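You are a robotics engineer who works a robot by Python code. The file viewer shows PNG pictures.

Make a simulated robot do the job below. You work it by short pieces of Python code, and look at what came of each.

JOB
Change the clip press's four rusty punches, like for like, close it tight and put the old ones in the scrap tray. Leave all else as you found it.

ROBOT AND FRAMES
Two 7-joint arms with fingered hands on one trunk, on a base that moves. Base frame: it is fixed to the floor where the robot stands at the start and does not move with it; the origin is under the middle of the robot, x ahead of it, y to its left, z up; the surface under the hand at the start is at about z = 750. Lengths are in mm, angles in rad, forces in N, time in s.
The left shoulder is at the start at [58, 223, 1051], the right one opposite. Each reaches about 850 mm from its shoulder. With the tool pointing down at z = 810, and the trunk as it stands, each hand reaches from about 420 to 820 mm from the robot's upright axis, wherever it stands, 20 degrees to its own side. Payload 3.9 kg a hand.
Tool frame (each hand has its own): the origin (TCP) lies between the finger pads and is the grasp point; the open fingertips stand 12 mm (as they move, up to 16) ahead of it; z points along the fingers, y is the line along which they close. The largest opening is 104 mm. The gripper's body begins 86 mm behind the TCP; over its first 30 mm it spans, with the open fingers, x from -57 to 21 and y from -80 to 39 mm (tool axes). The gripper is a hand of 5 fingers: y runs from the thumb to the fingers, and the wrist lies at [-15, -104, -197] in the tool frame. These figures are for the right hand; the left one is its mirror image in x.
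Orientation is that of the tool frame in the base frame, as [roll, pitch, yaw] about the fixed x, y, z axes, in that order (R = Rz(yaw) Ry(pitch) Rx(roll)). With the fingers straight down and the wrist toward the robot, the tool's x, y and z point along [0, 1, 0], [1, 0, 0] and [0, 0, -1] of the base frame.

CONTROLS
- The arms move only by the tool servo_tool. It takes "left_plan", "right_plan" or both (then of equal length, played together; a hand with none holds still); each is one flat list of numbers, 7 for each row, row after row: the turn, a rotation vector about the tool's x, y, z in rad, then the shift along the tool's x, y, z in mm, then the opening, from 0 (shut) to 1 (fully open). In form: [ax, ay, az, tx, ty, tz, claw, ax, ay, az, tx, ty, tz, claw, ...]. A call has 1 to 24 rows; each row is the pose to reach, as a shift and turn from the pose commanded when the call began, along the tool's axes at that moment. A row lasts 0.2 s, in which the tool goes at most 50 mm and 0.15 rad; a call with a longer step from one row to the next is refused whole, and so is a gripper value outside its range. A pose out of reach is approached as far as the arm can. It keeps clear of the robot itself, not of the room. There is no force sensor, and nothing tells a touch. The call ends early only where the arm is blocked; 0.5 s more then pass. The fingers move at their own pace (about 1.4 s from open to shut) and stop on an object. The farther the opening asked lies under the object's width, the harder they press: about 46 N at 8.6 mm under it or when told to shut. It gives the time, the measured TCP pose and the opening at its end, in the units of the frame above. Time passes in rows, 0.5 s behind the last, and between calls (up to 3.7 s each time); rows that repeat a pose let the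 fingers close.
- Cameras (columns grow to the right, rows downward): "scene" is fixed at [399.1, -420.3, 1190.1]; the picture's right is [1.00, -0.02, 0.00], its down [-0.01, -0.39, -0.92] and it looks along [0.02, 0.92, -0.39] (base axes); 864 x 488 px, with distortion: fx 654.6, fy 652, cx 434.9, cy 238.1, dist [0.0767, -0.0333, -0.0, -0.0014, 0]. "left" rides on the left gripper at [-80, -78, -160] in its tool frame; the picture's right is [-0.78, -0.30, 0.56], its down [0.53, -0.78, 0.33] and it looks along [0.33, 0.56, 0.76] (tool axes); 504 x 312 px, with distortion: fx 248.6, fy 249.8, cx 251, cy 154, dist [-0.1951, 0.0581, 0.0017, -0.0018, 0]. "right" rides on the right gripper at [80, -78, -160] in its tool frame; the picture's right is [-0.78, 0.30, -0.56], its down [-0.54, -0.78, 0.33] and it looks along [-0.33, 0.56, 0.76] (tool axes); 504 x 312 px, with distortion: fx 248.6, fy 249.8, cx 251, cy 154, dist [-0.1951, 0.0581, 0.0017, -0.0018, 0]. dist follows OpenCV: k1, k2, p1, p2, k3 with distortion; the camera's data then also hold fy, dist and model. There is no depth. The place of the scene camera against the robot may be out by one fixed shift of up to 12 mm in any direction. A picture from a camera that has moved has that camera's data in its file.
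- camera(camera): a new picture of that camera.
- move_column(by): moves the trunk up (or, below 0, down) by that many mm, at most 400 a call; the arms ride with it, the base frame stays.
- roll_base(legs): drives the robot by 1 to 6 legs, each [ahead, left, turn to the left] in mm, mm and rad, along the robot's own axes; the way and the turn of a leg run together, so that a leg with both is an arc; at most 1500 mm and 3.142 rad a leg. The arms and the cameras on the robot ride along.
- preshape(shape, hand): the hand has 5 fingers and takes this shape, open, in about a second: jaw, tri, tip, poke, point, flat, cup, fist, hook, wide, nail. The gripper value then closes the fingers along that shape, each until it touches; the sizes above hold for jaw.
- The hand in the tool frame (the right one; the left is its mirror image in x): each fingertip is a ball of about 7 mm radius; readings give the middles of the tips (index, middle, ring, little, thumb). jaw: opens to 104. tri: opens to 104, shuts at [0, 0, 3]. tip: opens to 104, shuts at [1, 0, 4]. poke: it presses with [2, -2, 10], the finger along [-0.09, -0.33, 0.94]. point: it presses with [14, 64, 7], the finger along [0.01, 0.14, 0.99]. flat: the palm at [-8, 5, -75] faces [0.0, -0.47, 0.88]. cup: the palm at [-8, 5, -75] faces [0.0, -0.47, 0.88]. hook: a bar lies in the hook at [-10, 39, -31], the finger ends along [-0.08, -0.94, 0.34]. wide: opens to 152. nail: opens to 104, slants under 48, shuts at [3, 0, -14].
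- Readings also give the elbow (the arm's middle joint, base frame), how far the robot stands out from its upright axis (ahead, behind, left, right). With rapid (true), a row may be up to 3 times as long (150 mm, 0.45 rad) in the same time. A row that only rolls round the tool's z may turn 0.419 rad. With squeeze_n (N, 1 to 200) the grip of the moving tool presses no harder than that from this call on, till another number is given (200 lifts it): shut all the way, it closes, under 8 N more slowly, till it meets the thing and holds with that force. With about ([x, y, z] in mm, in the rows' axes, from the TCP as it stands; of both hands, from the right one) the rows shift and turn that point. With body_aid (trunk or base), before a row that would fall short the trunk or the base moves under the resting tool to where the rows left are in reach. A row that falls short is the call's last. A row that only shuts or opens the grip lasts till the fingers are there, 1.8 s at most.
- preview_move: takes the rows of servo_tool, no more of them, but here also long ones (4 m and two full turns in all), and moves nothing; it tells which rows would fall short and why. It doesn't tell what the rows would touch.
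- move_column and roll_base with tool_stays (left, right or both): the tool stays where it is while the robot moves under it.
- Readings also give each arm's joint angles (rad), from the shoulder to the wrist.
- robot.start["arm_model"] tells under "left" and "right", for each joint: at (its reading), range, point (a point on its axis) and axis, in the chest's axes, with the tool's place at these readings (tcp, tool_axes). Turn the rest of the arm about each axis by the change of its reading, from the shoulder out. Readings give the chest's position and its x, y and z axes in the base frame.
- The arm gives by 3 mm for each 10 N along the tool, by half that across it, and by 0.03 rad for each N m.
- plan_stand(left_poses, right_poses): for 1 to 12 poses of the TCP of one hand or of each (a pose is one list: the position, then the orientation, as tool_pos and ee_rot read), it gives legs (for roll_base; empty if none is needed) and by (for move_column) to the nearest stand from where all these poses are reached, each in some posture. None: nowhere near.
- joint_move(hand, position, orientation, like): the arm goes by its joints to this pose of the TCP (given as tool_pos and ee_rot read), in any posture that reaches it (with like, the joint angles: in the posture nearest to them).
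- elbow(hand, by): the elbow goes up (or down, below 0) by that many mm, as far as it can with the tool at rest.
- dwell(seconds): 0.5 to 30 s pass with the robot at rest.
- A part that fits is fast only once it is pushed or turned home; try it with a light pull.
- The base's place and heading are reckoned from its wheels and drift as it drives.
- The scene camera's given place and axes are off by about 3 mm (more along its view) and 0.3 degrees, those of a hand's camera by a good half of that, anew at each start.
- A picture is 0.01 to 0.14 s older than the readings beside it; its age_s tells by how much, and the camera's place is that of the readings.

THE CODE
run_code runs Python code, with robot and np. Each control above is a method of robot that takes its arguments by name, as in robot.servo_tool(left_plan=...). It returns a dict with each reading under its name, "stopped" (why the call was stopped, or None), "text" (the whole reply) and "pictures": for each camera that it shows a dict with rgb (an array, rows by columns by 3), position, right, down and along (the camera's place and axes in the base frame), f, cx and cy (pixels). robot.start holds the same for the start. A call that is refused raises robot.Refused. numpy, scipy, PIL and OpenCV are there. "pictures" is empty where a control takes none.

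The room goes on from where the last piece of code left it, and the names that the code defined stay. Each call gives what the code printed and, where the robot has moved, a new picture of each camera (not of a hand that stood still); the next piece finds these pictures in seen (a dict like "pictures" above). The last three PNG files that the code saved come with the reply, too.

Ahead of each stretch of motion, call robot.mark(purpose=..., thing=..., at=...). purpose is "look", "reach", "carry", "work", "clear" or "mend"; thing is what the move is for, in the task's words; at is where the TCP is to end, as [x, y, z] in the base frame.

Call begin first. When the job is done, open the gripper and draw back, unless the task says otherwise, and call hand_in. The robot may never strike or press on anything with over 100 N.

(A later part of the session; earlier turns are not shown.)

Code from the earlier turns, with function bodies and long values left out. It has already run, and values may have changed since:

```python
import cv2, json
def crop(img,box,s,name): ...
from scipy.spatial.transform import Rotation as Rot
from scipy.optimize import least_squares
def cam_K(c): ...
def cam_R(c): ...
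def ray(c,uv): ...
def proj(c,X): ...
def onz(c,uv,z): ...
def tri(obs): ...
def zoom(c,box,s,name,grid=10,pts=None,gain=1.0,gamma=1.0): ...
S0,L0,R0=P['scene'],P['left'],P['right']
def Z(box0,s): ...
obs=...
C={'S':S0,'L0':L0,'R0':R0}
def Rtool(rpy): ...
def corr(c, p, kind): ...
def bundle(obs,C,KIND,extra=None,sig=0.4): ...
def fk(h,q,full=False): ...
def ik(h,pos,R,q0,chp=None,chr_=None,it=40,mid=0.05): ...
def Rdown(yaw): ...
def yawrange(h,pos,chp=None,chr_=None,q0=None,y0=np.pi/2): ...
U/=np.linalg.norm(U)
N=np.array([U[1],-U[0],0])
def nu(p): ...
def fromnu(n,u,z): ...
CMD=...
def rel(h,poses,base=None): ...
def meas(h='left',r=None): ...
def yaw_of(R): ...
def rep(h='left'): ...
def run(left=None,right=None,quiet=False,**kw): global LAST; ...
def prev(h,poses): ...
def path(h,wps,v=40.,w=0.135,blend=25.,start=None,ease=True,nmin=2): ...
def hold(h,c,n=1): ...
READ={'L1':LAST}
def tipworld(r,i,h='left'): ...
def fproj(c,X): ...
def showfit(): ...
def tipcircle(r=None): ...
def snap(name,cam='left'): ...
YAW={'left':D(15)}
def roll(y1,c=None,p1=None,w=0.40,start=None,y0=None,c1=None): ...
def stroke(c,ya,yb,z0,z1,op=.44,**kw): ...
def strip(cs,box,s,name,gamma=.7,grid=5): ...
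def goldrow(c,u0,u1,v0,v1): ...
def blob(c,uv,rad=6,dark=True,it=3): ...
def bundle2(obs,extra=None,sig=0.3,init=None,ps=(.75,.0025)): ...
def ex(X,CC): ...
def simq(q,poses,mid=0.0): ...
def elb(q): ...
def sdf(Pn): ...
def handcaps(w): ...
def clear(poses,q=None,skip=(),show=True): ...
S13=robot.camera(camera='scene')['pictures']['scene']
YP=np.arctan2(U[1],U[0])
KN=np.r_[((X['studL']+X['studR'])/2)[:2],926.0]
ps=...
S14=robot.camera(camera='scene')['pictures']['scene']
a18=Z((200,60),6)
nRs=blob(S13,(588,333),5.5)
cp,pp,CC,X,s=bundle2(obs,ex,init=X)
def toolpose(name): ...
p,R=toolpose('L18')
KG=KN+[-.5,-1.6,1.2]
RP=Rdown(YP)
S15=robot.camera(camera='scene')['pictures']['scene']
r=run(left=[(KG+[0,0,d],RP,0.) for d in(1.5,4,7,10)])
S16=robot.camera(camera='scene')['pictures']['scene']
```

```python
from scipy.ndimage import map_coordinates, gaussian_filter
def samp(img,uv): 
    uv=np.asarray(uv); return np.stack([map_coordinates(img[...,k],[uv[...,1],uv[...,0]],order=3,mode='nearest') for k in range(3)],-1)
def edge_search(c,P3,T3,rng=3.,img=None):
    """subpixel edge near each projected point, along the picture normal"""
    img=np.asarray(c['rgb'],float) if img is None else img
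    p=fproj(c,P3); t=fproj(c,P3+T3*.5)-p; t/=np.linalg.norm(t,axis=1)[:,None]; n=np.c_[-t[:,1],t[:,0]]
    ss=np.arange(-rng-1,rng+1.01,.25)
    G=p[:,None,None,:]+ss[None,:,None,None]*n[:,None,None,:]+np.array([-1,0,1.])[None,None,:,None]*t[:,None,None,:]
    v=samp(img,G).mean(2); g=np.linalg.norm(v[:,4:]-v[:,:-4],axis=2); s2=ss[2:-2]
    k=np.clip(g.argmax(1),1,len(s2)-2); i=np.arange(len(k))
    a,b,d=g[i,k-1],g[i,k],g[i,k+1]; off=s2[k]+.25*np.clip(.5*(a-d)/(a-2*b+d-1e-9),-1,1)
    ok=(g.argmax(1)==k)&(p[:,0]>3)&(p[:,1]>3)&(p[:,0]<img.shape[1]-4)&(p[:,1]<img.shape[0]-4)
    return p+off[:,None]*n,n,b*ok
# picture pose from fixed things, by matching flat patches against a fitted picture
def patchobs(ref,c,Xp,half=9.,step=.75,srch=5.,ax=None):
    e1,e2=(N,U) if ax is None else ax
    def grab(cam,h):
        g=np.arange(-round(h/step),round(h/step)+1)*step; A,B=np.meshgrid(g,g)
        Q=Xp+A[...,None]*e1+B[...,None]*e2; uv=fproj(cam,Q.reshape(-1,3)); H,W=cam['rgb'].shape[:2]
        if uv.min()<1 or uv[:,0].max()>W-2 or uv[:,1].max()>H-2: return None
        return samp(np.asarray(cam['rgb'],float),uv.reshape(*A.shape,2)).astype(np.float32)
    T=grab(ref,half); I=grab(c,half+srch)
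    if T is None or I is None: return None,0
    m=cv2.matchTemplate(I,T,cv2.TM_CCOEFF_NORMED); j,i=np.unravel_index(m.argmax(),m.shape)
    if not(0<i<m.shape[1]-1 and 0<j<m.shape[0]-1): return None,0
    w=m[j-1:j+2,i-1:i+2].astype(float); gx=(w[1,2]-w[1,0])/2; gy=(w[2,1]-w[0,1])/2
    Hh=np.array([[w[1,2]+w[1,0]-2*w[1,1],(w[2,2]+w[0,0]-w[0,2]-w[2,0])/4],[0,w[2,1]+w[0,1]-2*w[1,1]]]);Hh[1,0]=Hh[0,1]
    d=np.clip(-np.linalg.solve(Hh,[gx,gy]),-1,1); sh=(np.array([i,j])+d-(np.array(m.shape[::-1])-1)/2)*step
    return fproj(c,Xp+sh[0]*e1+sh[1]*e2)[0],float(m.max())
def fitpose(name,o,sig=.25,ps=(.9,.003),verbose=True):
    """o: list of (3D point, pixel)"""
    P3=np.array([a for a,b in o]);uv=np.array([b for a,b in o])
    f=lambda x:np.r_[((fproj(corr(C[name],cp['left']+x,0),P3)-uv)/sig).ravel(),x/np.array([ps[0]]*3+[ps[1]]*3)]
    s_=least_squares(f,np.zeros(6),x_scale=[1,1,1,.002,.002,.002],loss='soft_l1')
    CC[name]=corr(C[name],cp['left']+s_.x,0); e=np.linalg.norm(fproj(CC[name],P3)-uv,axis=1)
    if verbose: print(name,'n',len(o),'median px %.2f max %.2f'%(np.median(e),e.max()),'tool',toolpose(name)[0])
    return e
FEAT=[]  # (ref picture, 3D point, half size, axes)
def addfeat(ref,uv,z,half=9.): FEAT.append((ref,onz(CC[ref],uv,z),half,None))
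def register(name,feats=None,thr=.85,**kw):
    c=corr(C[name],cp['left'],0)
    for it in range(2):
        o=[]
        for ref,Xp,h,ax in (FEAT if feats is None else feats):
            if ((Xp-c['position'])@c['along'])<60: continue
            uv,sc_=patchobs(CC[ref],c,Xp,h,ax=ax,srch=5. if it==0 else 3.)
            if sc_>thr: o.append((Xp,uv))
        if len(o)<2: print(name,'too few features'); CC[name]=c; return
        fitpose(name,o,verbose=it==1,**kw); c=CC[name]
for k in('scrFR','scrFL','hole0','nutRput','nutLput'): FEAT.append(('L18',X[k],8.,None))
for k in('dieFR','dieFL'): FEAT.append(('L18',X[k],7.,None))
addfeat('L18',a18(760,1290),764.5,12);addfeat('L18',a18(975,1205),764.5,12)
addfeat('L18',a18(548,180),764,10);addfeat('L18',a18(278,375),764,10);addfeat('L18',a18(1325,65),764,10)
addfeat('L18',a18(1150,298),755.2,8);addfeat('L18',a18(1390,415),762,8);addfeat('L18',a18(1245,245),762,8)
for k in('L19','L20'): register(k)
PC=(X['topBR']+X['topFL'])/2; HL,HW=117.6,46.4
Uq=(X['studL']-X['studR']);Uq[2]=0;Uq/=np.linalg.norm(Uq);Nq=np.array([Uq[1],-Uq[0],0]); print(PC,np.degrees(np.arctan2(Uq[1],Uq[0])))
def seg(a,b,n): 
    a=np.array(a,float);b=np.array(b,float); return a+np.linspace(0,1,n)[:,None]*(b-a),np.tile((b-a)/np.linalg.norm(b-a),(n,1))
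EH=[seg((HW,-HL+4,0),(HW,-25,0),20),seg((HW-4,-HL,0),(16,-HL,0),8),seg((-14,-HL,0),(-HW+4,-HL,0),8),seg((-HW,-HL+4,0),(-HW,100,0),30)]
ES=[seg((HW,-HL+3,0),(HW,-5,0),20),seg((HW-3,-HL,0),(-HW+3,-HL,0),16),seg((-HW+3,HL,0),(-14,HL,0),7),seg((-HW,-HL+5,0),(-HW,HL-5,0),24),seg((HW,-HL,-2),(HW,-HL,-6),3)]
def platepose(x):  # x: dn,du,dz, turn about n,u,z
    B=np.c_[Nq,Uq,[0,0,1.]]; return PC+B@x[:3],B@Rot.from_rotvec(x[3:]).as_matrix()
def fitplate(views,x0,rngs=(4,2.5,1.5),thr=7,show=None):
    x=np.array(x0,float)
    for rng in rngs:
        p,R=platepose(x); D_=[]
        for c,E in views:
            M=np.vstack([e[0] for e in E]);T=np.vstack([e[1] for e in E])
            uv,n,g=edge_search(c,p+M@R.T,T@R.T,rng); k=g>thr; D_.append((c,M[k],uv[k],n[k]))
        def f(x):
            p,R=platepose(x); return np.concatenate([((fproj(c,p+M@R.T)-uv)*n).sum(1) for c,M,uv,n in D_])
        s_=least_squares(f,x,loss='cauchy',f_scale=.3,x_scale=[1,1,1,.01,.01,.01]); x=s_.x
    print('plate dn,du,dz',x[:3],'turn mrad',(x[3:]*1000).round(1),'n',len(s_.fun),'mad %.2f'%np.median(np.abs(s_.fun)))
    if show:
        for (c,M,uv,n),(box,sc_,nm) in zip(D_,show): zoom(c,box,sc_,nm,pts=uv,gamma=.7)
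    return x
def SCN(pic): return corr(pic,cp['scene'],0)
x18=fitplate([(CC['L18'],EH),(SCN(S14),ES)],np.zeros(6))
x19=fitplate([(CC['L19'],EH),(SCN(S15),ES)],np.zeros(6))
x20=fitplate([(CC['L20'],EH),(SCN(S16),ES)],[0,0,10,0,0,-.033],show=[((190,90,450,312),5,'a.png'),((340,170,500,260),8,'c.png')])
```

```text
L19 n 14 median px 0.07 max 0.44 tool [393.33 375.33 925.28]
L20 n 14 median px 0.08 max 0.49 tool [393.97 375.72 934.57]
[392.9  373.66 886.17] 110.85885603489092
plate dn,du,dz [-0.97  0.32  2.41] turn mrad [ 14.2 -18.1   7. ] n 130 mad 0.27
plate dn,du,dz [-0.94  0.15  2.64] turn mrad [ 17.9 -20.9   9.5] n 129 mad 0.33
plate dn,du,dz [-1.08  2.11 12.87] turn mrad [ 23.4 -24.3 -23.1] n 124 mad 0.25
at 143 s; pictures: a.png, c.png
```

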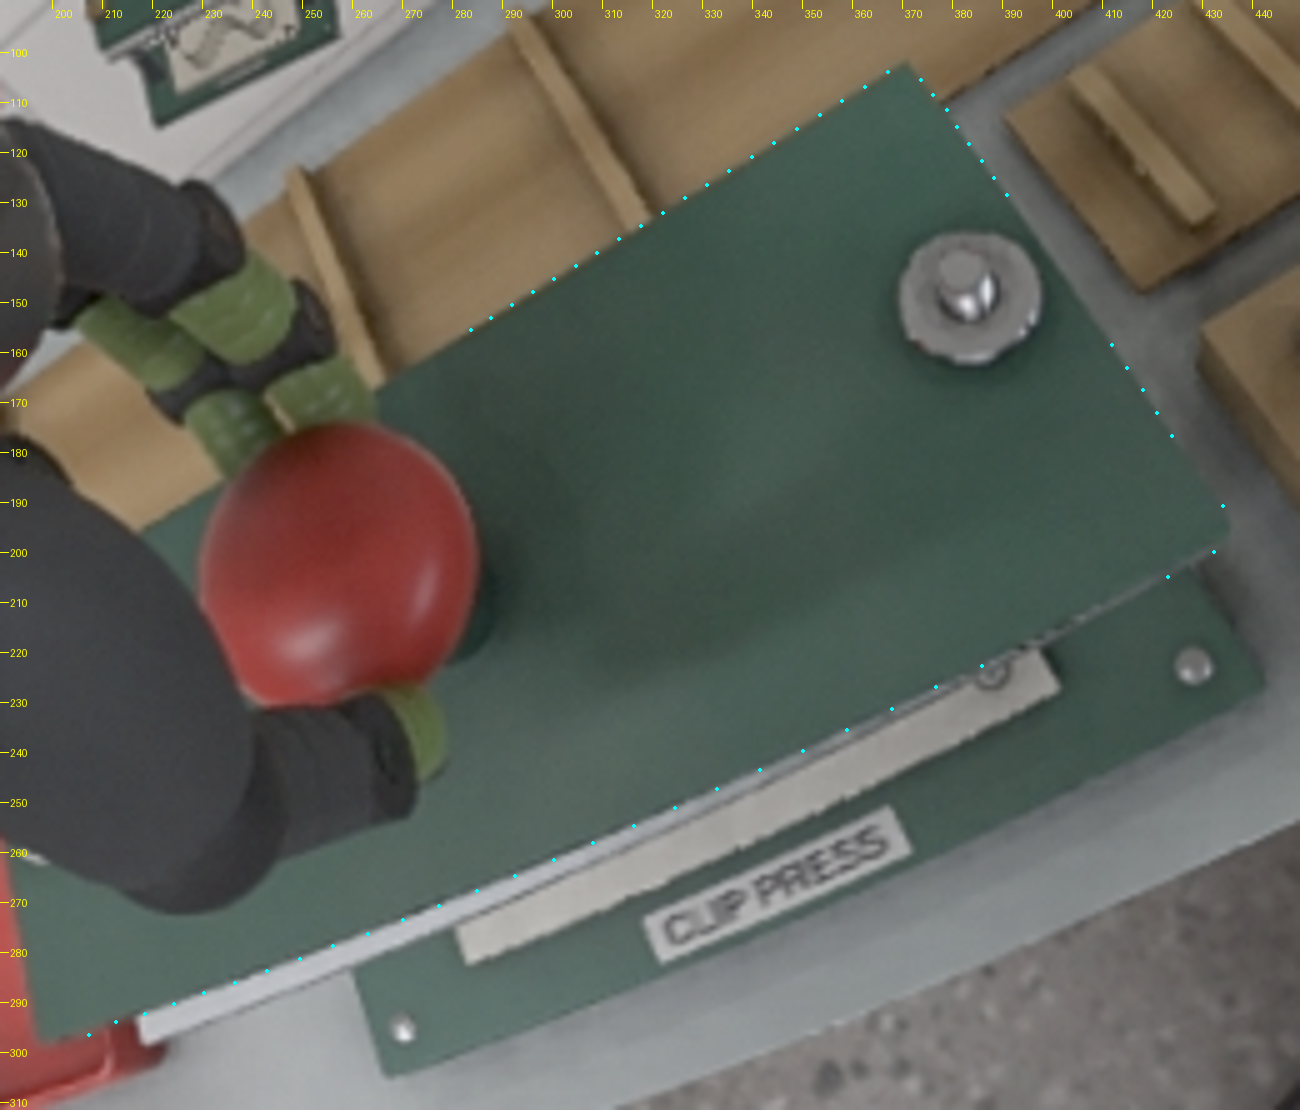

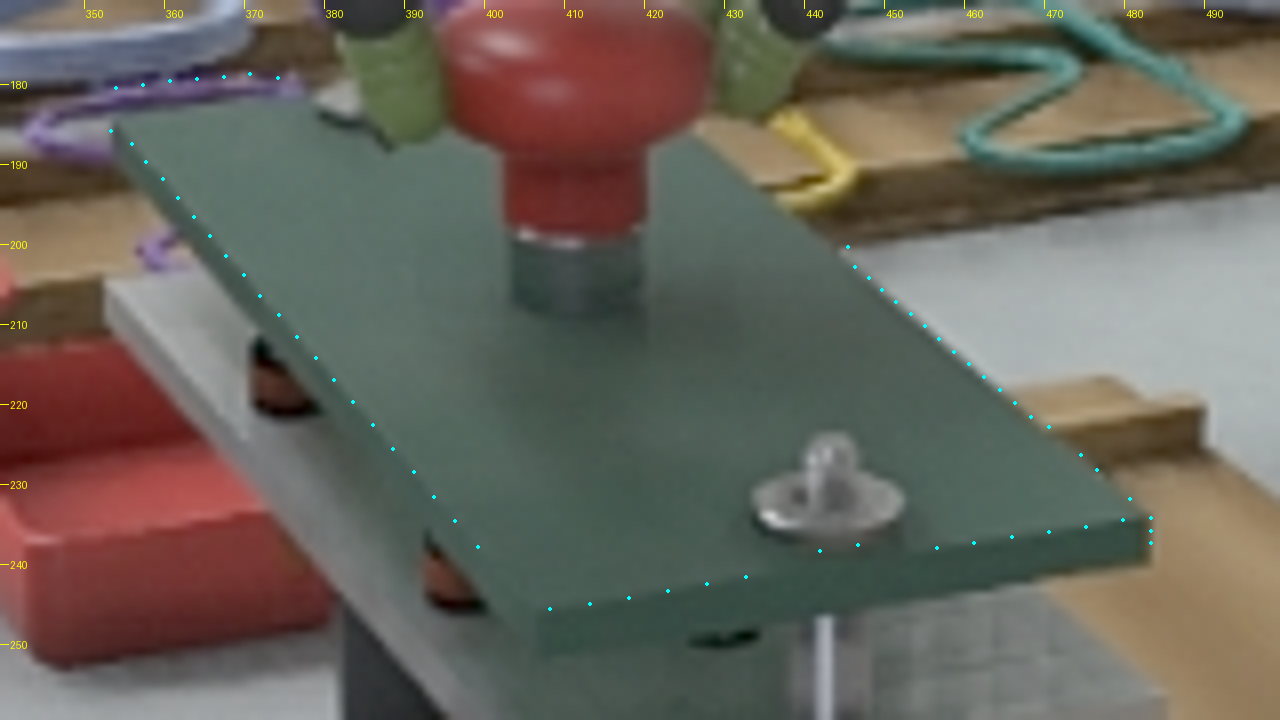

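```python
def mkE(HL,HW,TH):
    EH=[seg((HW,-HL+4,0),(HW,-25,0),20),seg((HW-4,-HL,0),(16,-HL,0),8),seg((-14,-HL,0),(-HW+4,-HL,0),8),seg((-HW,-55,-TH),(-HW,HL-4,-TH),30),seg((-HW+3,HL,0),(-HW+22,HL,0),6)]
    ES=[seg((HW,-HL+3,0),(HW,-5,0),20),seg((HW-3,-HL,0),(22,-HL,0),7),seg((-18,-HL,0),(-HW+3,-HL,0),7),seg((-HW+3,HL,0),(-18,HL,0),7),seg((-HW,-HL+5,0),(-HW,HL-15,0),20),seg((HW,-HL,-2),(HW,-HL,-6),3),seg((-HW,70,-TH),(-HW,HL-4,-TH),10),seg((HW-3,-HL,-TH),(15,-HL,-TH),8)]
    return EH,ES
def dimfit(views,x0,dims):
    x=np.r_[x0,dims]
    for rng in(2,1.2,1.2):
        E=mkE(*x[6:]); p,R=platepose(x[:6]); D_=[]
        for (c,i) in views:
            M=np.vstack([e[0] for e in E[i]]);T=np.vstack([e[1] for e in E[i]])
            uv,n,g=edge_search(c,p+M@R.T,T@R.T,rng); k=g>7; D_.append((c,i,k,uv[k],n[k]))
        def f(x):
            E=mkE(*x[6:]); p,R=platepose(x[:6])
            return np.concatenate([((fproj(c,p+np.vstack([e[0] for e in E[i]])[k]@R.T)-uv)*n).sum(1) for c,i,k,uv,n in D_])
        s_=least_squares(f,x,loss='cauchy',f_scale=.3,x_scale=[1,1,1,.01,.01,.01,1,1,1]); x=s_.x
    print(x[:3],x[3:6]*1000,x[6:],np.median(np.abs(s_.fun))); return x
xx=dimfit([(CC['L18'],0),(SCN(S14),1),(SCN(S13),1)],np.zeros(6),[HL,HW,8])
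EH,ES=mkE(*xx[6:])
x18=fitplate([(CC['L18'],EH),(SCN(S14),ES)],xx[:6],rngs=(2,1.2))
x19=fitplate([(CC['L19'],EH),(SCN(S15),ES)],xx[:6],rngs=(2,1.2))
x20=fitplate([(CC['L20'],EH),(SCN(S16),ES)],xx[:6]+[0,0,10,0,0,-.033],rngs=(2.5,1.5,1.2),show=[((190,90,450,312),5,'a.png'),((340,170,500,260),8,'c.png')])
```

```text
[0.41 0.62 0.43] [ 0.73 -0.21 -0.51] [117.94  46.87   7.62] 0.08611343169280235
plate dn,du,dz [0.43 0.61 0.43] turn mrad [ 0.7 -0.3 -0.5] n 148 mad 0.07
plate dn,du,dz [0.57 0.53 0.49] turn mrad [ 1.1 -0.9 -0.8] n 148 mad 0.11
plate dn,du,dz [0.61 2.33 9.73] turn mrad [  2.5  -1.5 -27.4] n 147 mad 0.08
at 143 s; pictures: a.png, c.png
```

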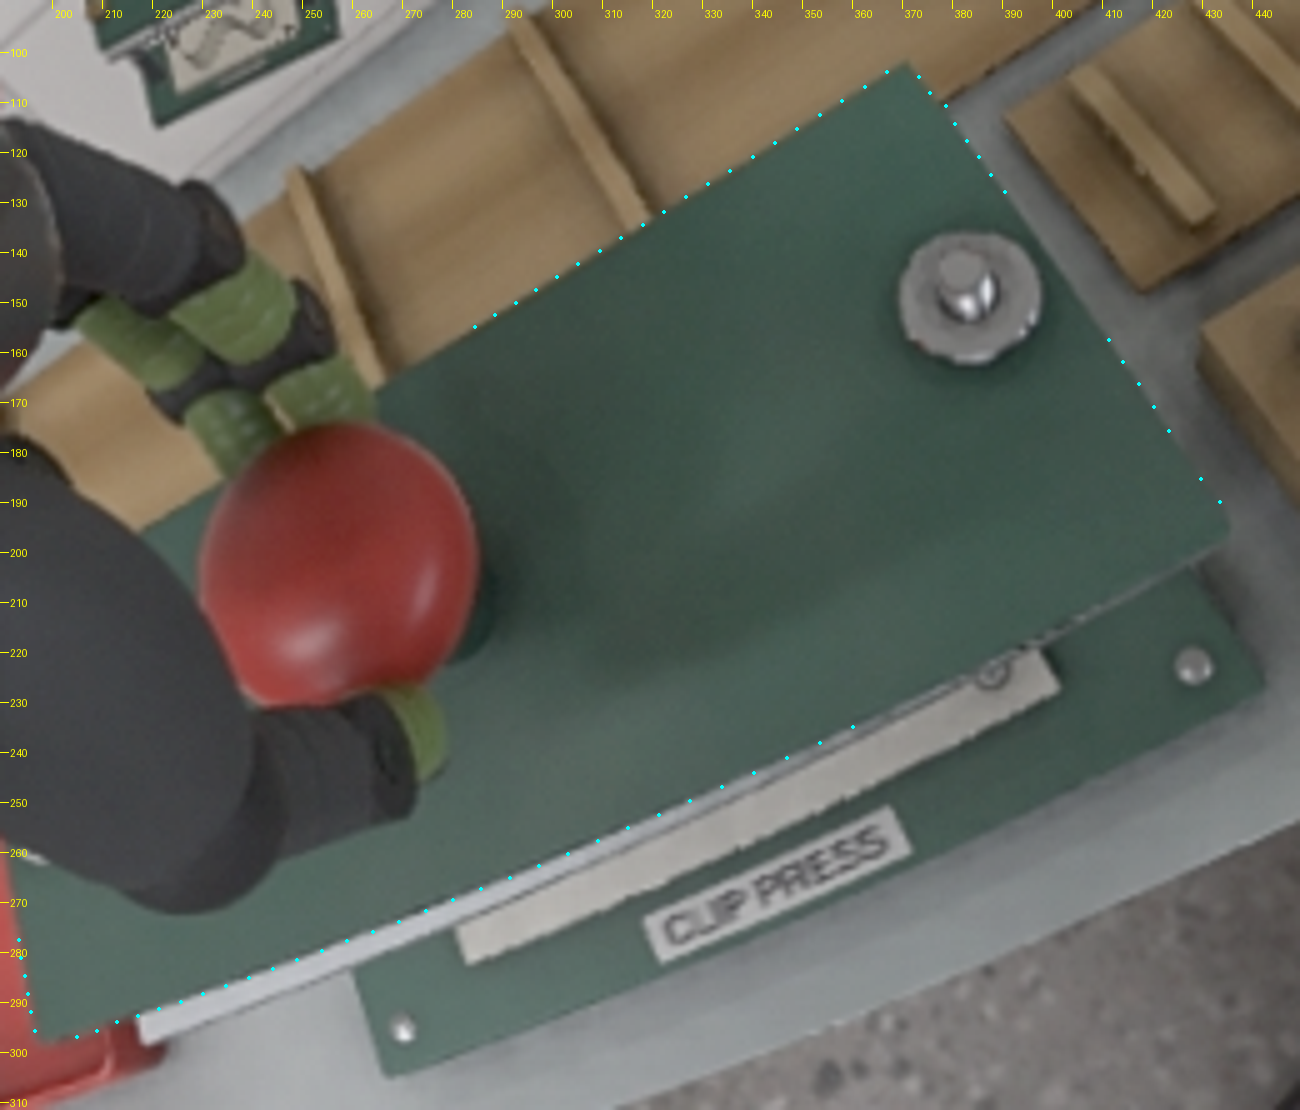

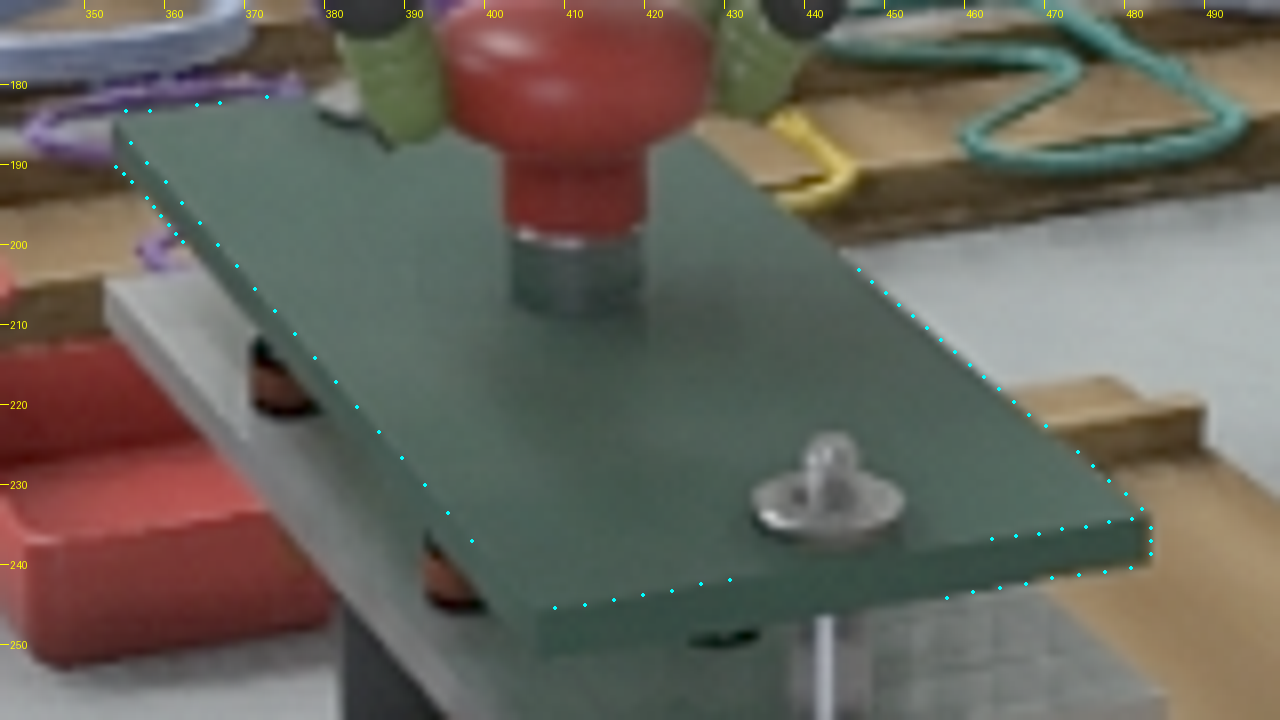

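```python
XREF=x18.copy()
def look(name):
    snap(name); register(name); SP[name]=robot.camera(camera='scene')['pictures']['scene']; return CC[name],SCN(SP[name])
SP={}
p1=CMD['left'][0]-1.7*Uq-.2*Nq+[0,0,1.]; R1=Rdown(YP+.027)
r=run(left=[(p1,R1,0.),(p1,R1,0.)])
a,b=look('L21'); x21=fitplate([(a,EH),(b,ES)],XREF+[0,0,10.3,0,0,0],rngs=(3,1.5,1.2),show=[((330,100,440,200),10,'a.png'),((340,170,500,260),8,'c.png')]); print(x21-XREF,(x21-XREF)[3:]*1000)
```

```text
left t 144.0 pos [393.4 372.3 937. ] err [ 0.63  1.1  -1.2 ] roterr(mrad) [-5. -2. -1.] yaw 112.6 w 32.4 stop None
L21 n 15 median px 0.08 max 0.54 tool [394.41 372.63 935.79]
plate dn,du,dz [-0.79 -0.34 10.26] turn mrad [ 0.3 -0.1  5.1] n 149 mad 0.10
[-1.22 -0.95  9.83 -0.    0.    0.01] [-0.38  0.29  5.6 ]
at 144 s; pictures: scene, a.png, c.png
```

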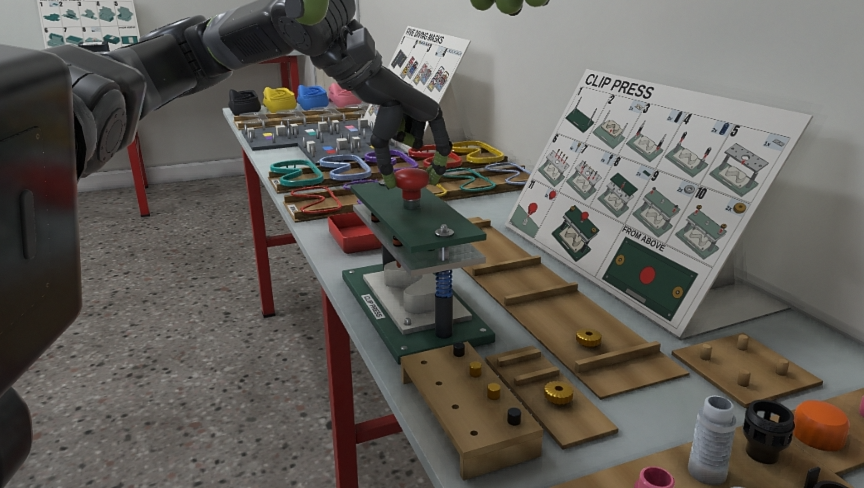

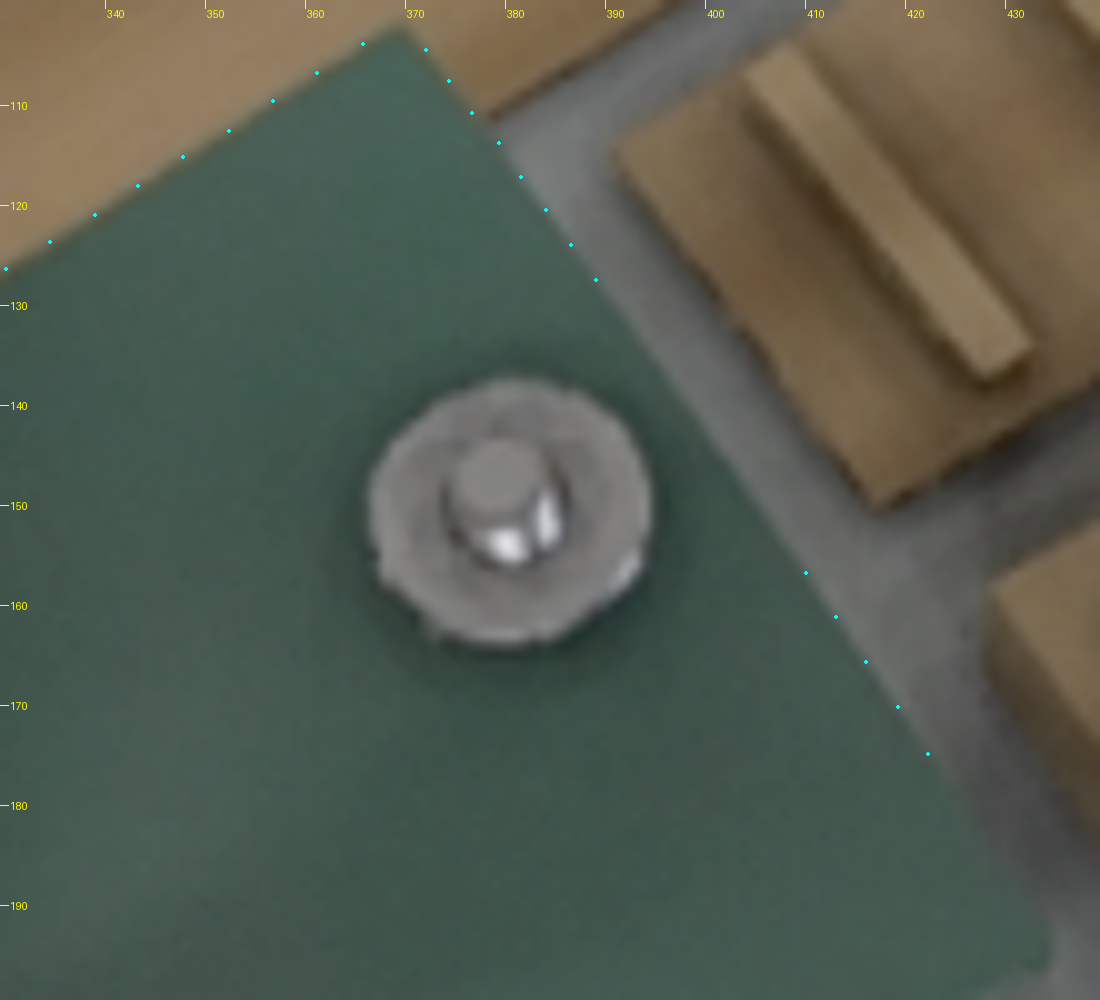

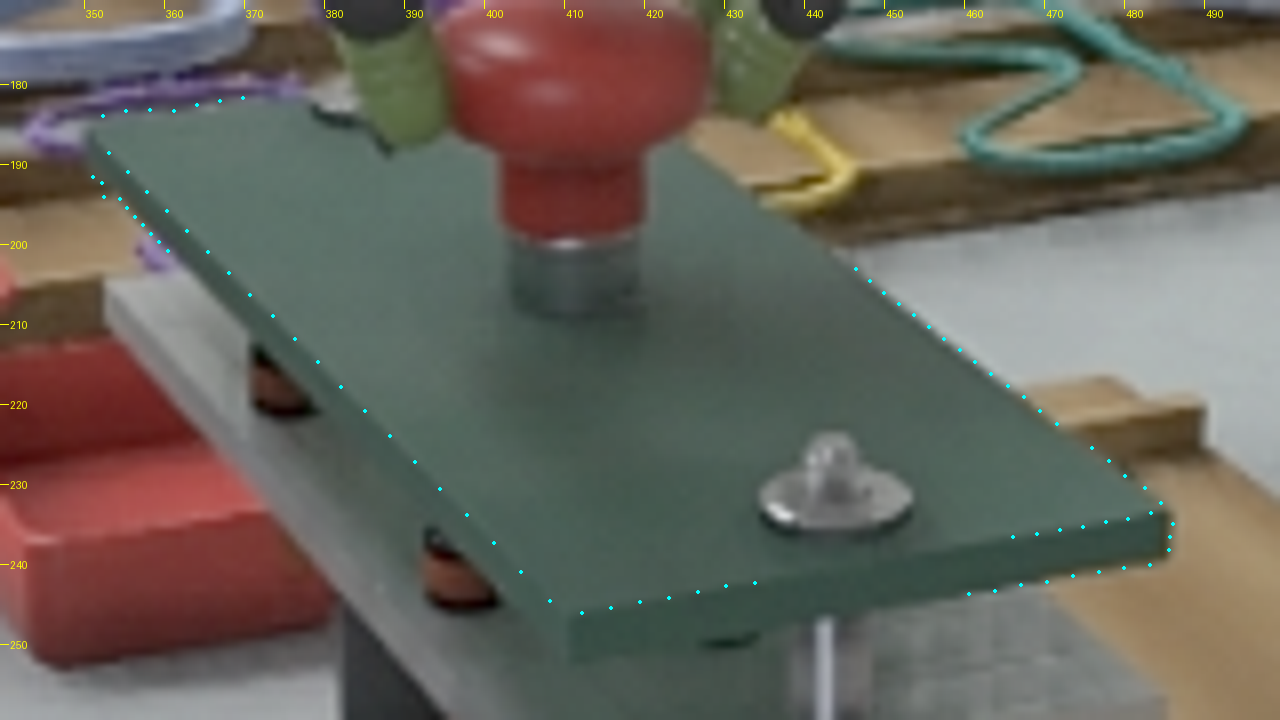

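```python
p2=p1+.9*Nq+.6*Uq; R2=Rdown(YP+.023)
BD=fromnu(671,342,813.8)
up=[(p2+[0,0,d],R2,0.) for d in(1.5,4,7,11,16,23,31)]
rest=path('left',[(p2+[0,0,48],None,0),(fromnu(640,312,975),None,0),(BD+[0,0,110],None,0),(BD+[0,0,16],None,0)],start=up[-1],v=27,blend=40)
q=clear(up+rest,skip=('knob',)); print(prev('left',up+rest)[:60])
r=run(left=up+rest); print(r['left_joint angles'])
a,b=look('L22')
zoom(C['L22'],(180,60,450,312),5,'a.png')
zoom(SP['L22'],(340,165,500,290),9,'c.png',gamma=0.7)
zoom(SP['L22'],(440,170,560,290),9,'b.png',gamma=0.7)
```

```text
rows 22 q_end [-0.55  1.68  0.55  1.62  1.26 -0.86  0.67] elbow [ 101.  548. 1075.] max ik err 0.0 [(('index', 'plates'), 50, 0), (('thumb', 'plates'), 56, 0), (('index2', 'plates'), 70, 0), (('mid', 'plates'), 70, 0), (('thumb2', 'plates'), 72, 20)]
every row is in reach
left fingertips at the last pose, as n
left t 149.9 pos [503.1 561.3 828.9] err [ 0.82  0.12 -0.9 ] roterr(mrad) [-5. -2.  3.] yaw 112.6 w 32.1 stop None
[-0.534, 1.669, 0.564, 1.63, 1.25, -0.878, 0.674]
L22 too few features
at 150 s; pictures: scene, left, a.png, c.png, b.png
```

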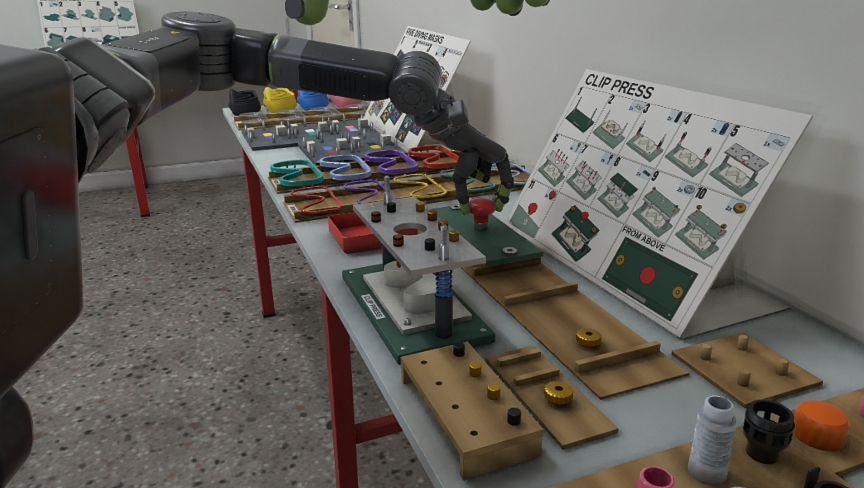

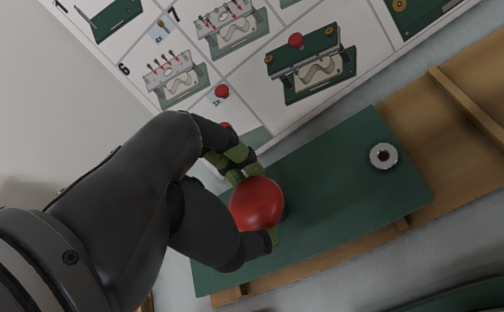

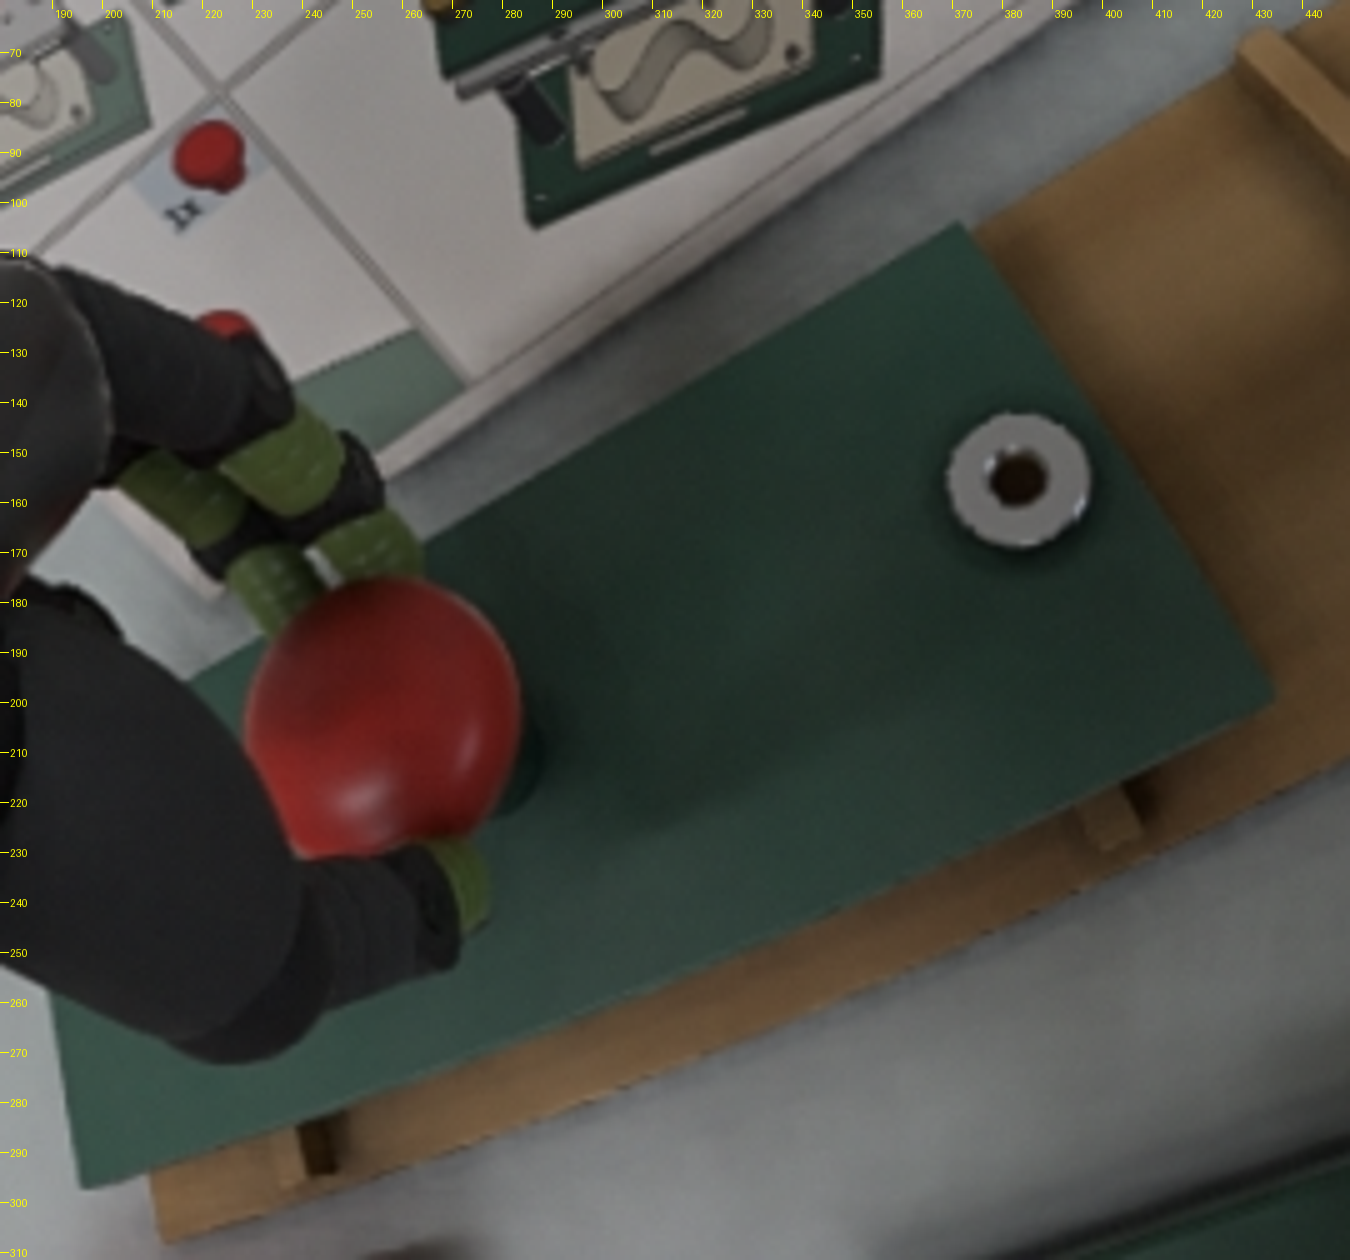

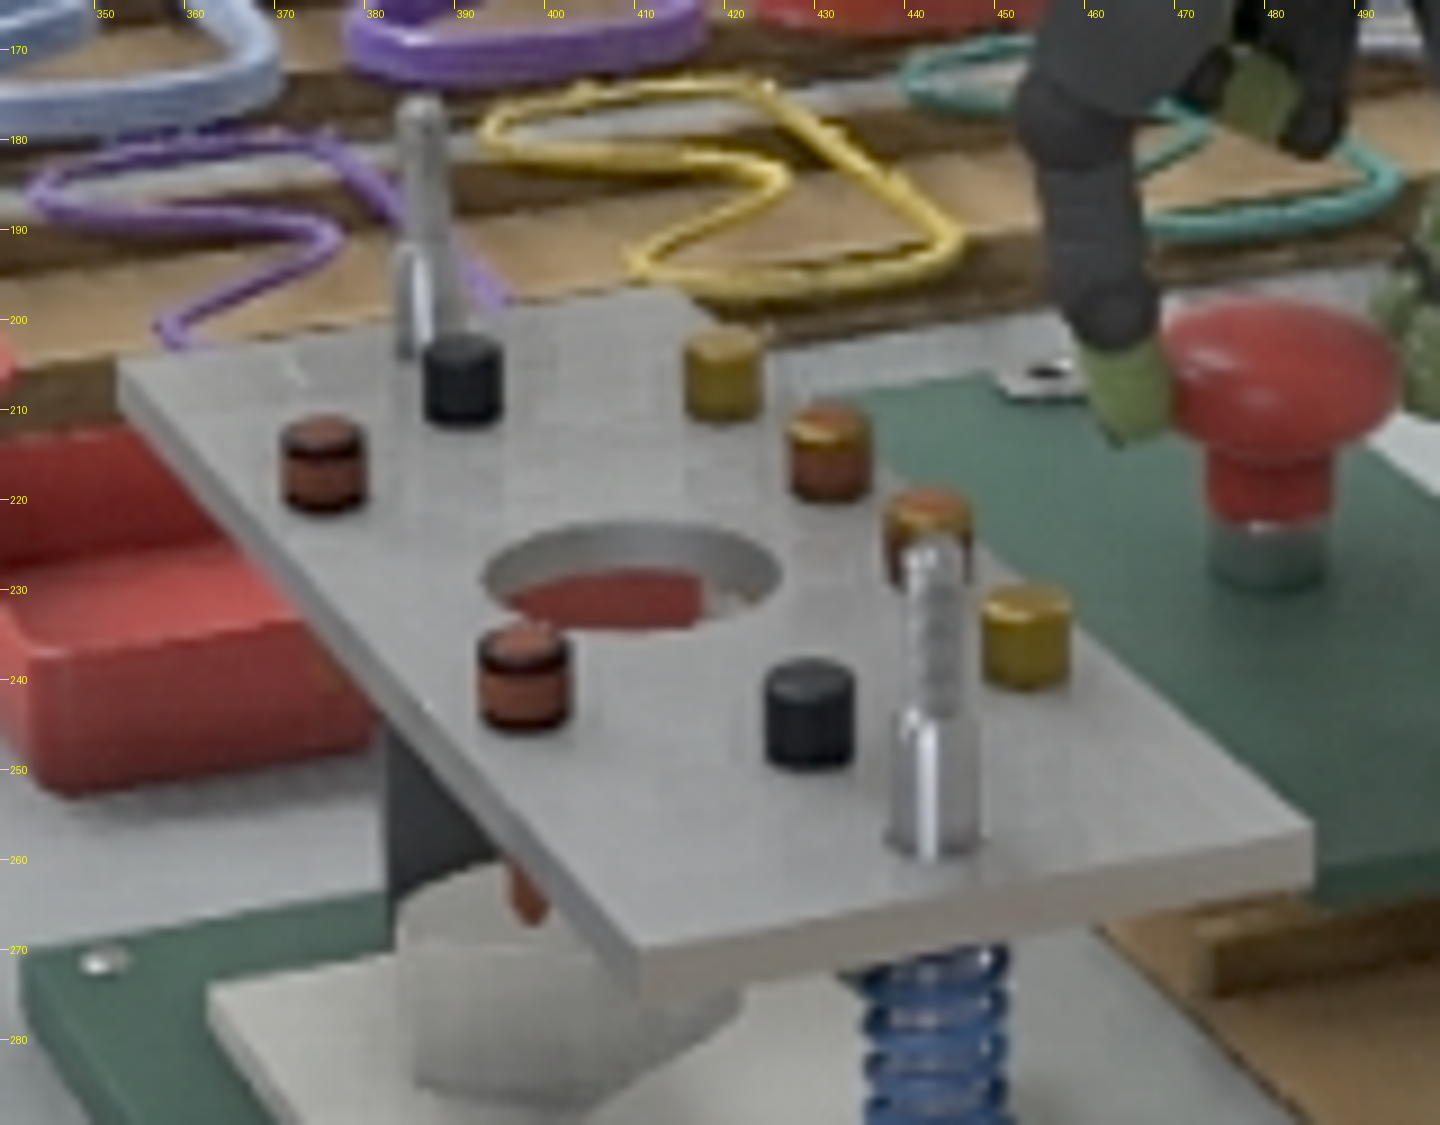

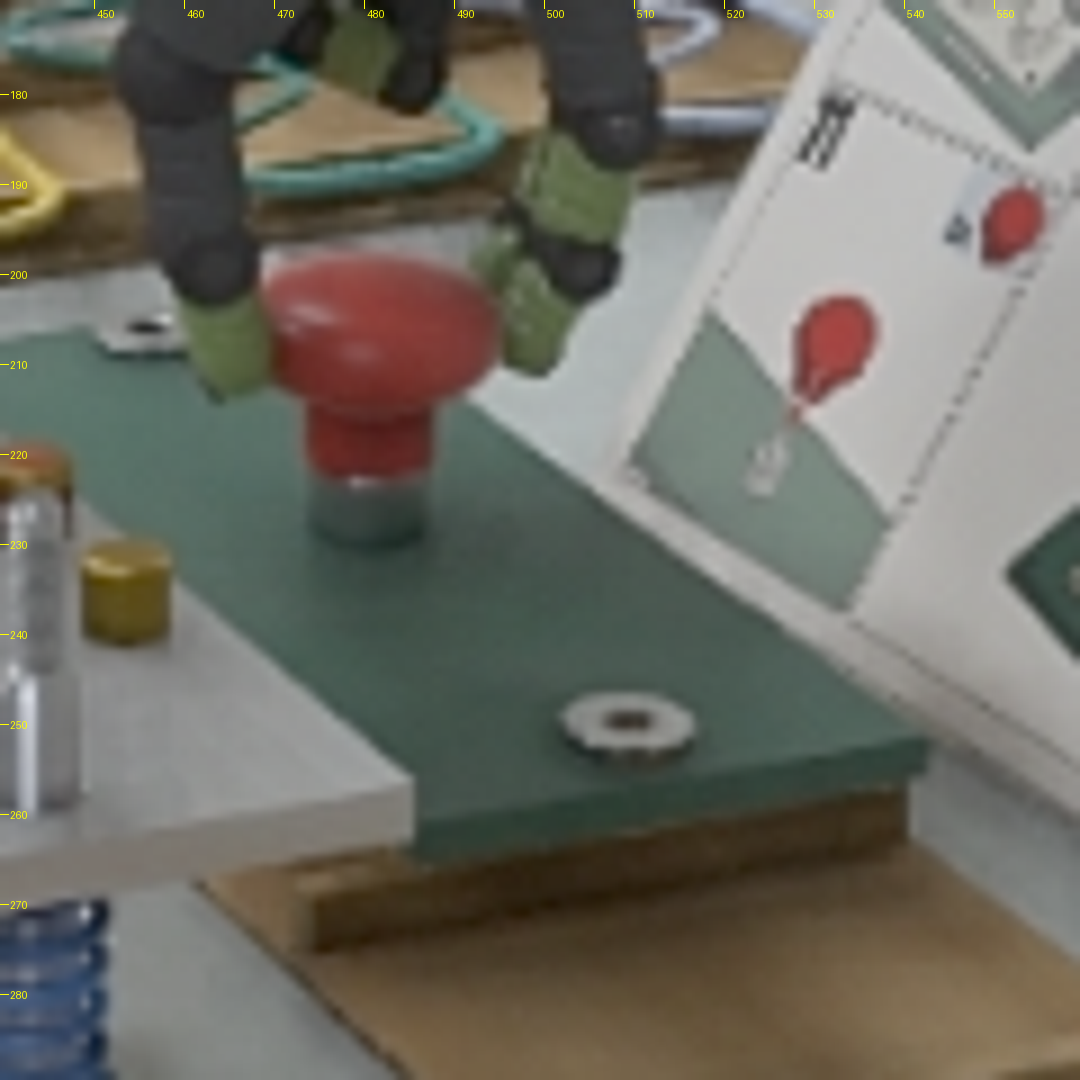

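```python
a22=Z((180,60),5)
for nm,o in (('b2 front',[(CC['L22'],a22(1125,838)),(SCN(S0),Z((320,205),5.5)(845,350))]),('b3 back',[(CC['L22'],a22(1250,38)),(SCN(S0),Z((320,205),5.5)(1410,432)),(CC['L18'],a18(545,176))])):
    p,e=tri(o); print(nm,nu(p),e)
x0=XREF.copy(); d=CMD['left'][0]-p2; x0[:3]+=[d@Nq,d@Uq,d[2]+9.8]
ESb=[ES[0],ES[1],ES[5],ES[7]]
x22=fitplate([(CC['L22'],EH),(SCN(SP['L22']),ESb)],x0,rngs=(3,2,1.2),show=[((180,90,450,312),5,'a.png'),((430,190,560,280),8,'c.png')])
print('plate top',platepose(x22)[0],'bottom',platepose(x22)[0][2]-8)
def fitcircle(views,c0,r0,R=np.eye(3),free=(0,1),fixr=False,rngs=(2.5,1.5,1.2),arc=None,thr=7,show=None):
    x=np.r_[c0,r0].astype(float); idx=list(free)+([] if fixr else [3])
    for rng in rngs:
        D_=[]
        for vi,c in enumerate(views):
            a=np.linspace(0,2*np.pi,48,endpoint=False); E=np.c_[np.cos(a),np.sin(a),0*a]@R.T; T=np.c_[-np.sin(a),np.cos(a),0*a]@R.T
            if arc is not None:
                v=x[:3]-c['position']; v-=R[:,2]*(v@R[:,2]); v/=np.linalg.norm(v); k=(E@v)>arc; E=E[k];T=T[k]
            uv,n,g=edge_search(c,x[:3]+x[3]*E,T,rng); k=g>thr; D_.append((c,E[k],uv[k],n[k]))
        def f(y):
            z=x.copy(); z[idx]=y; return np.concatenate([((fproj(c,z[:3]+z[3]*E)-uv)*n).sum(1) for c,E,uv,n in D_])
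        s_=least_squares(f,x[idx],loss='cauchy',f_scale=.25); x[idx]=s_.x
    if show:
        for (c,E,uv,n),nm in zip(D_,show):
            u=fproj(c,x[:3])[0].astype(int); zoom(c,(u[0]-22,u[1]-22,u[0]+22,u[1]+22),16,nm,pts=uv,gamma=.7,grid=5)
    return x,np.median(np.abs(s_.fun)),len(s_.fun)
def washerR(cam,xp,g=(0,0),show=None):
    p,R=platepose(xp); c0=p+R@np.array([g[0],-102.2+g[1],3.])
    x,m,n=fitcircle([cam],c0,11.,R=R,show=show,rngs=(3,1.5,1.2)); return R.T@(x[:3]-p)-[0,-102.2,0],x[3],m,n
for k,xp,g in(('L18',x18,(0,0)),('L20',x20,(2,-1)),('L21',x21,(0,1)),('L22',x22,(-1.5,1.5))): print(k,washerR(CC[k],xp,g,show=['b.png']))
```

```text
b2 front [616.13 257.31 765.11] [0.7, 0.7]
b3 back [728.55 156.26 764.  ] [1.6, 1.0, 1.7]
plate dn,du,dz [169.82 140.03 -97.89] turn mrad [  6.5   0.8 -10.7] n 109 mad 0.19
plate top [501.73 564.98 788.28] bottom 780.2816832253193
L18 (array([0.17, 0.01, 3.  ]), np.float64(11.030586888264024), np.float64(0.1555463919936134), 48)
L20 (array([ 2.58, -1.3 ,  3.  ]), np.float64(10.977886048755753), np.float64(0.13461838426876338), 48)
L21 (array([1.62, 0.92, 3.  ]), np.float64(10.936242948086349), np.float64(0.1091738268581601), 48)
L22 (array([-0.74,  0.58,  3.01]), np.float64(10.91778402293699), np.float64(0.09344513211056424), 48)
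at 150 s; pictures: a.png, c.png, b.png
```

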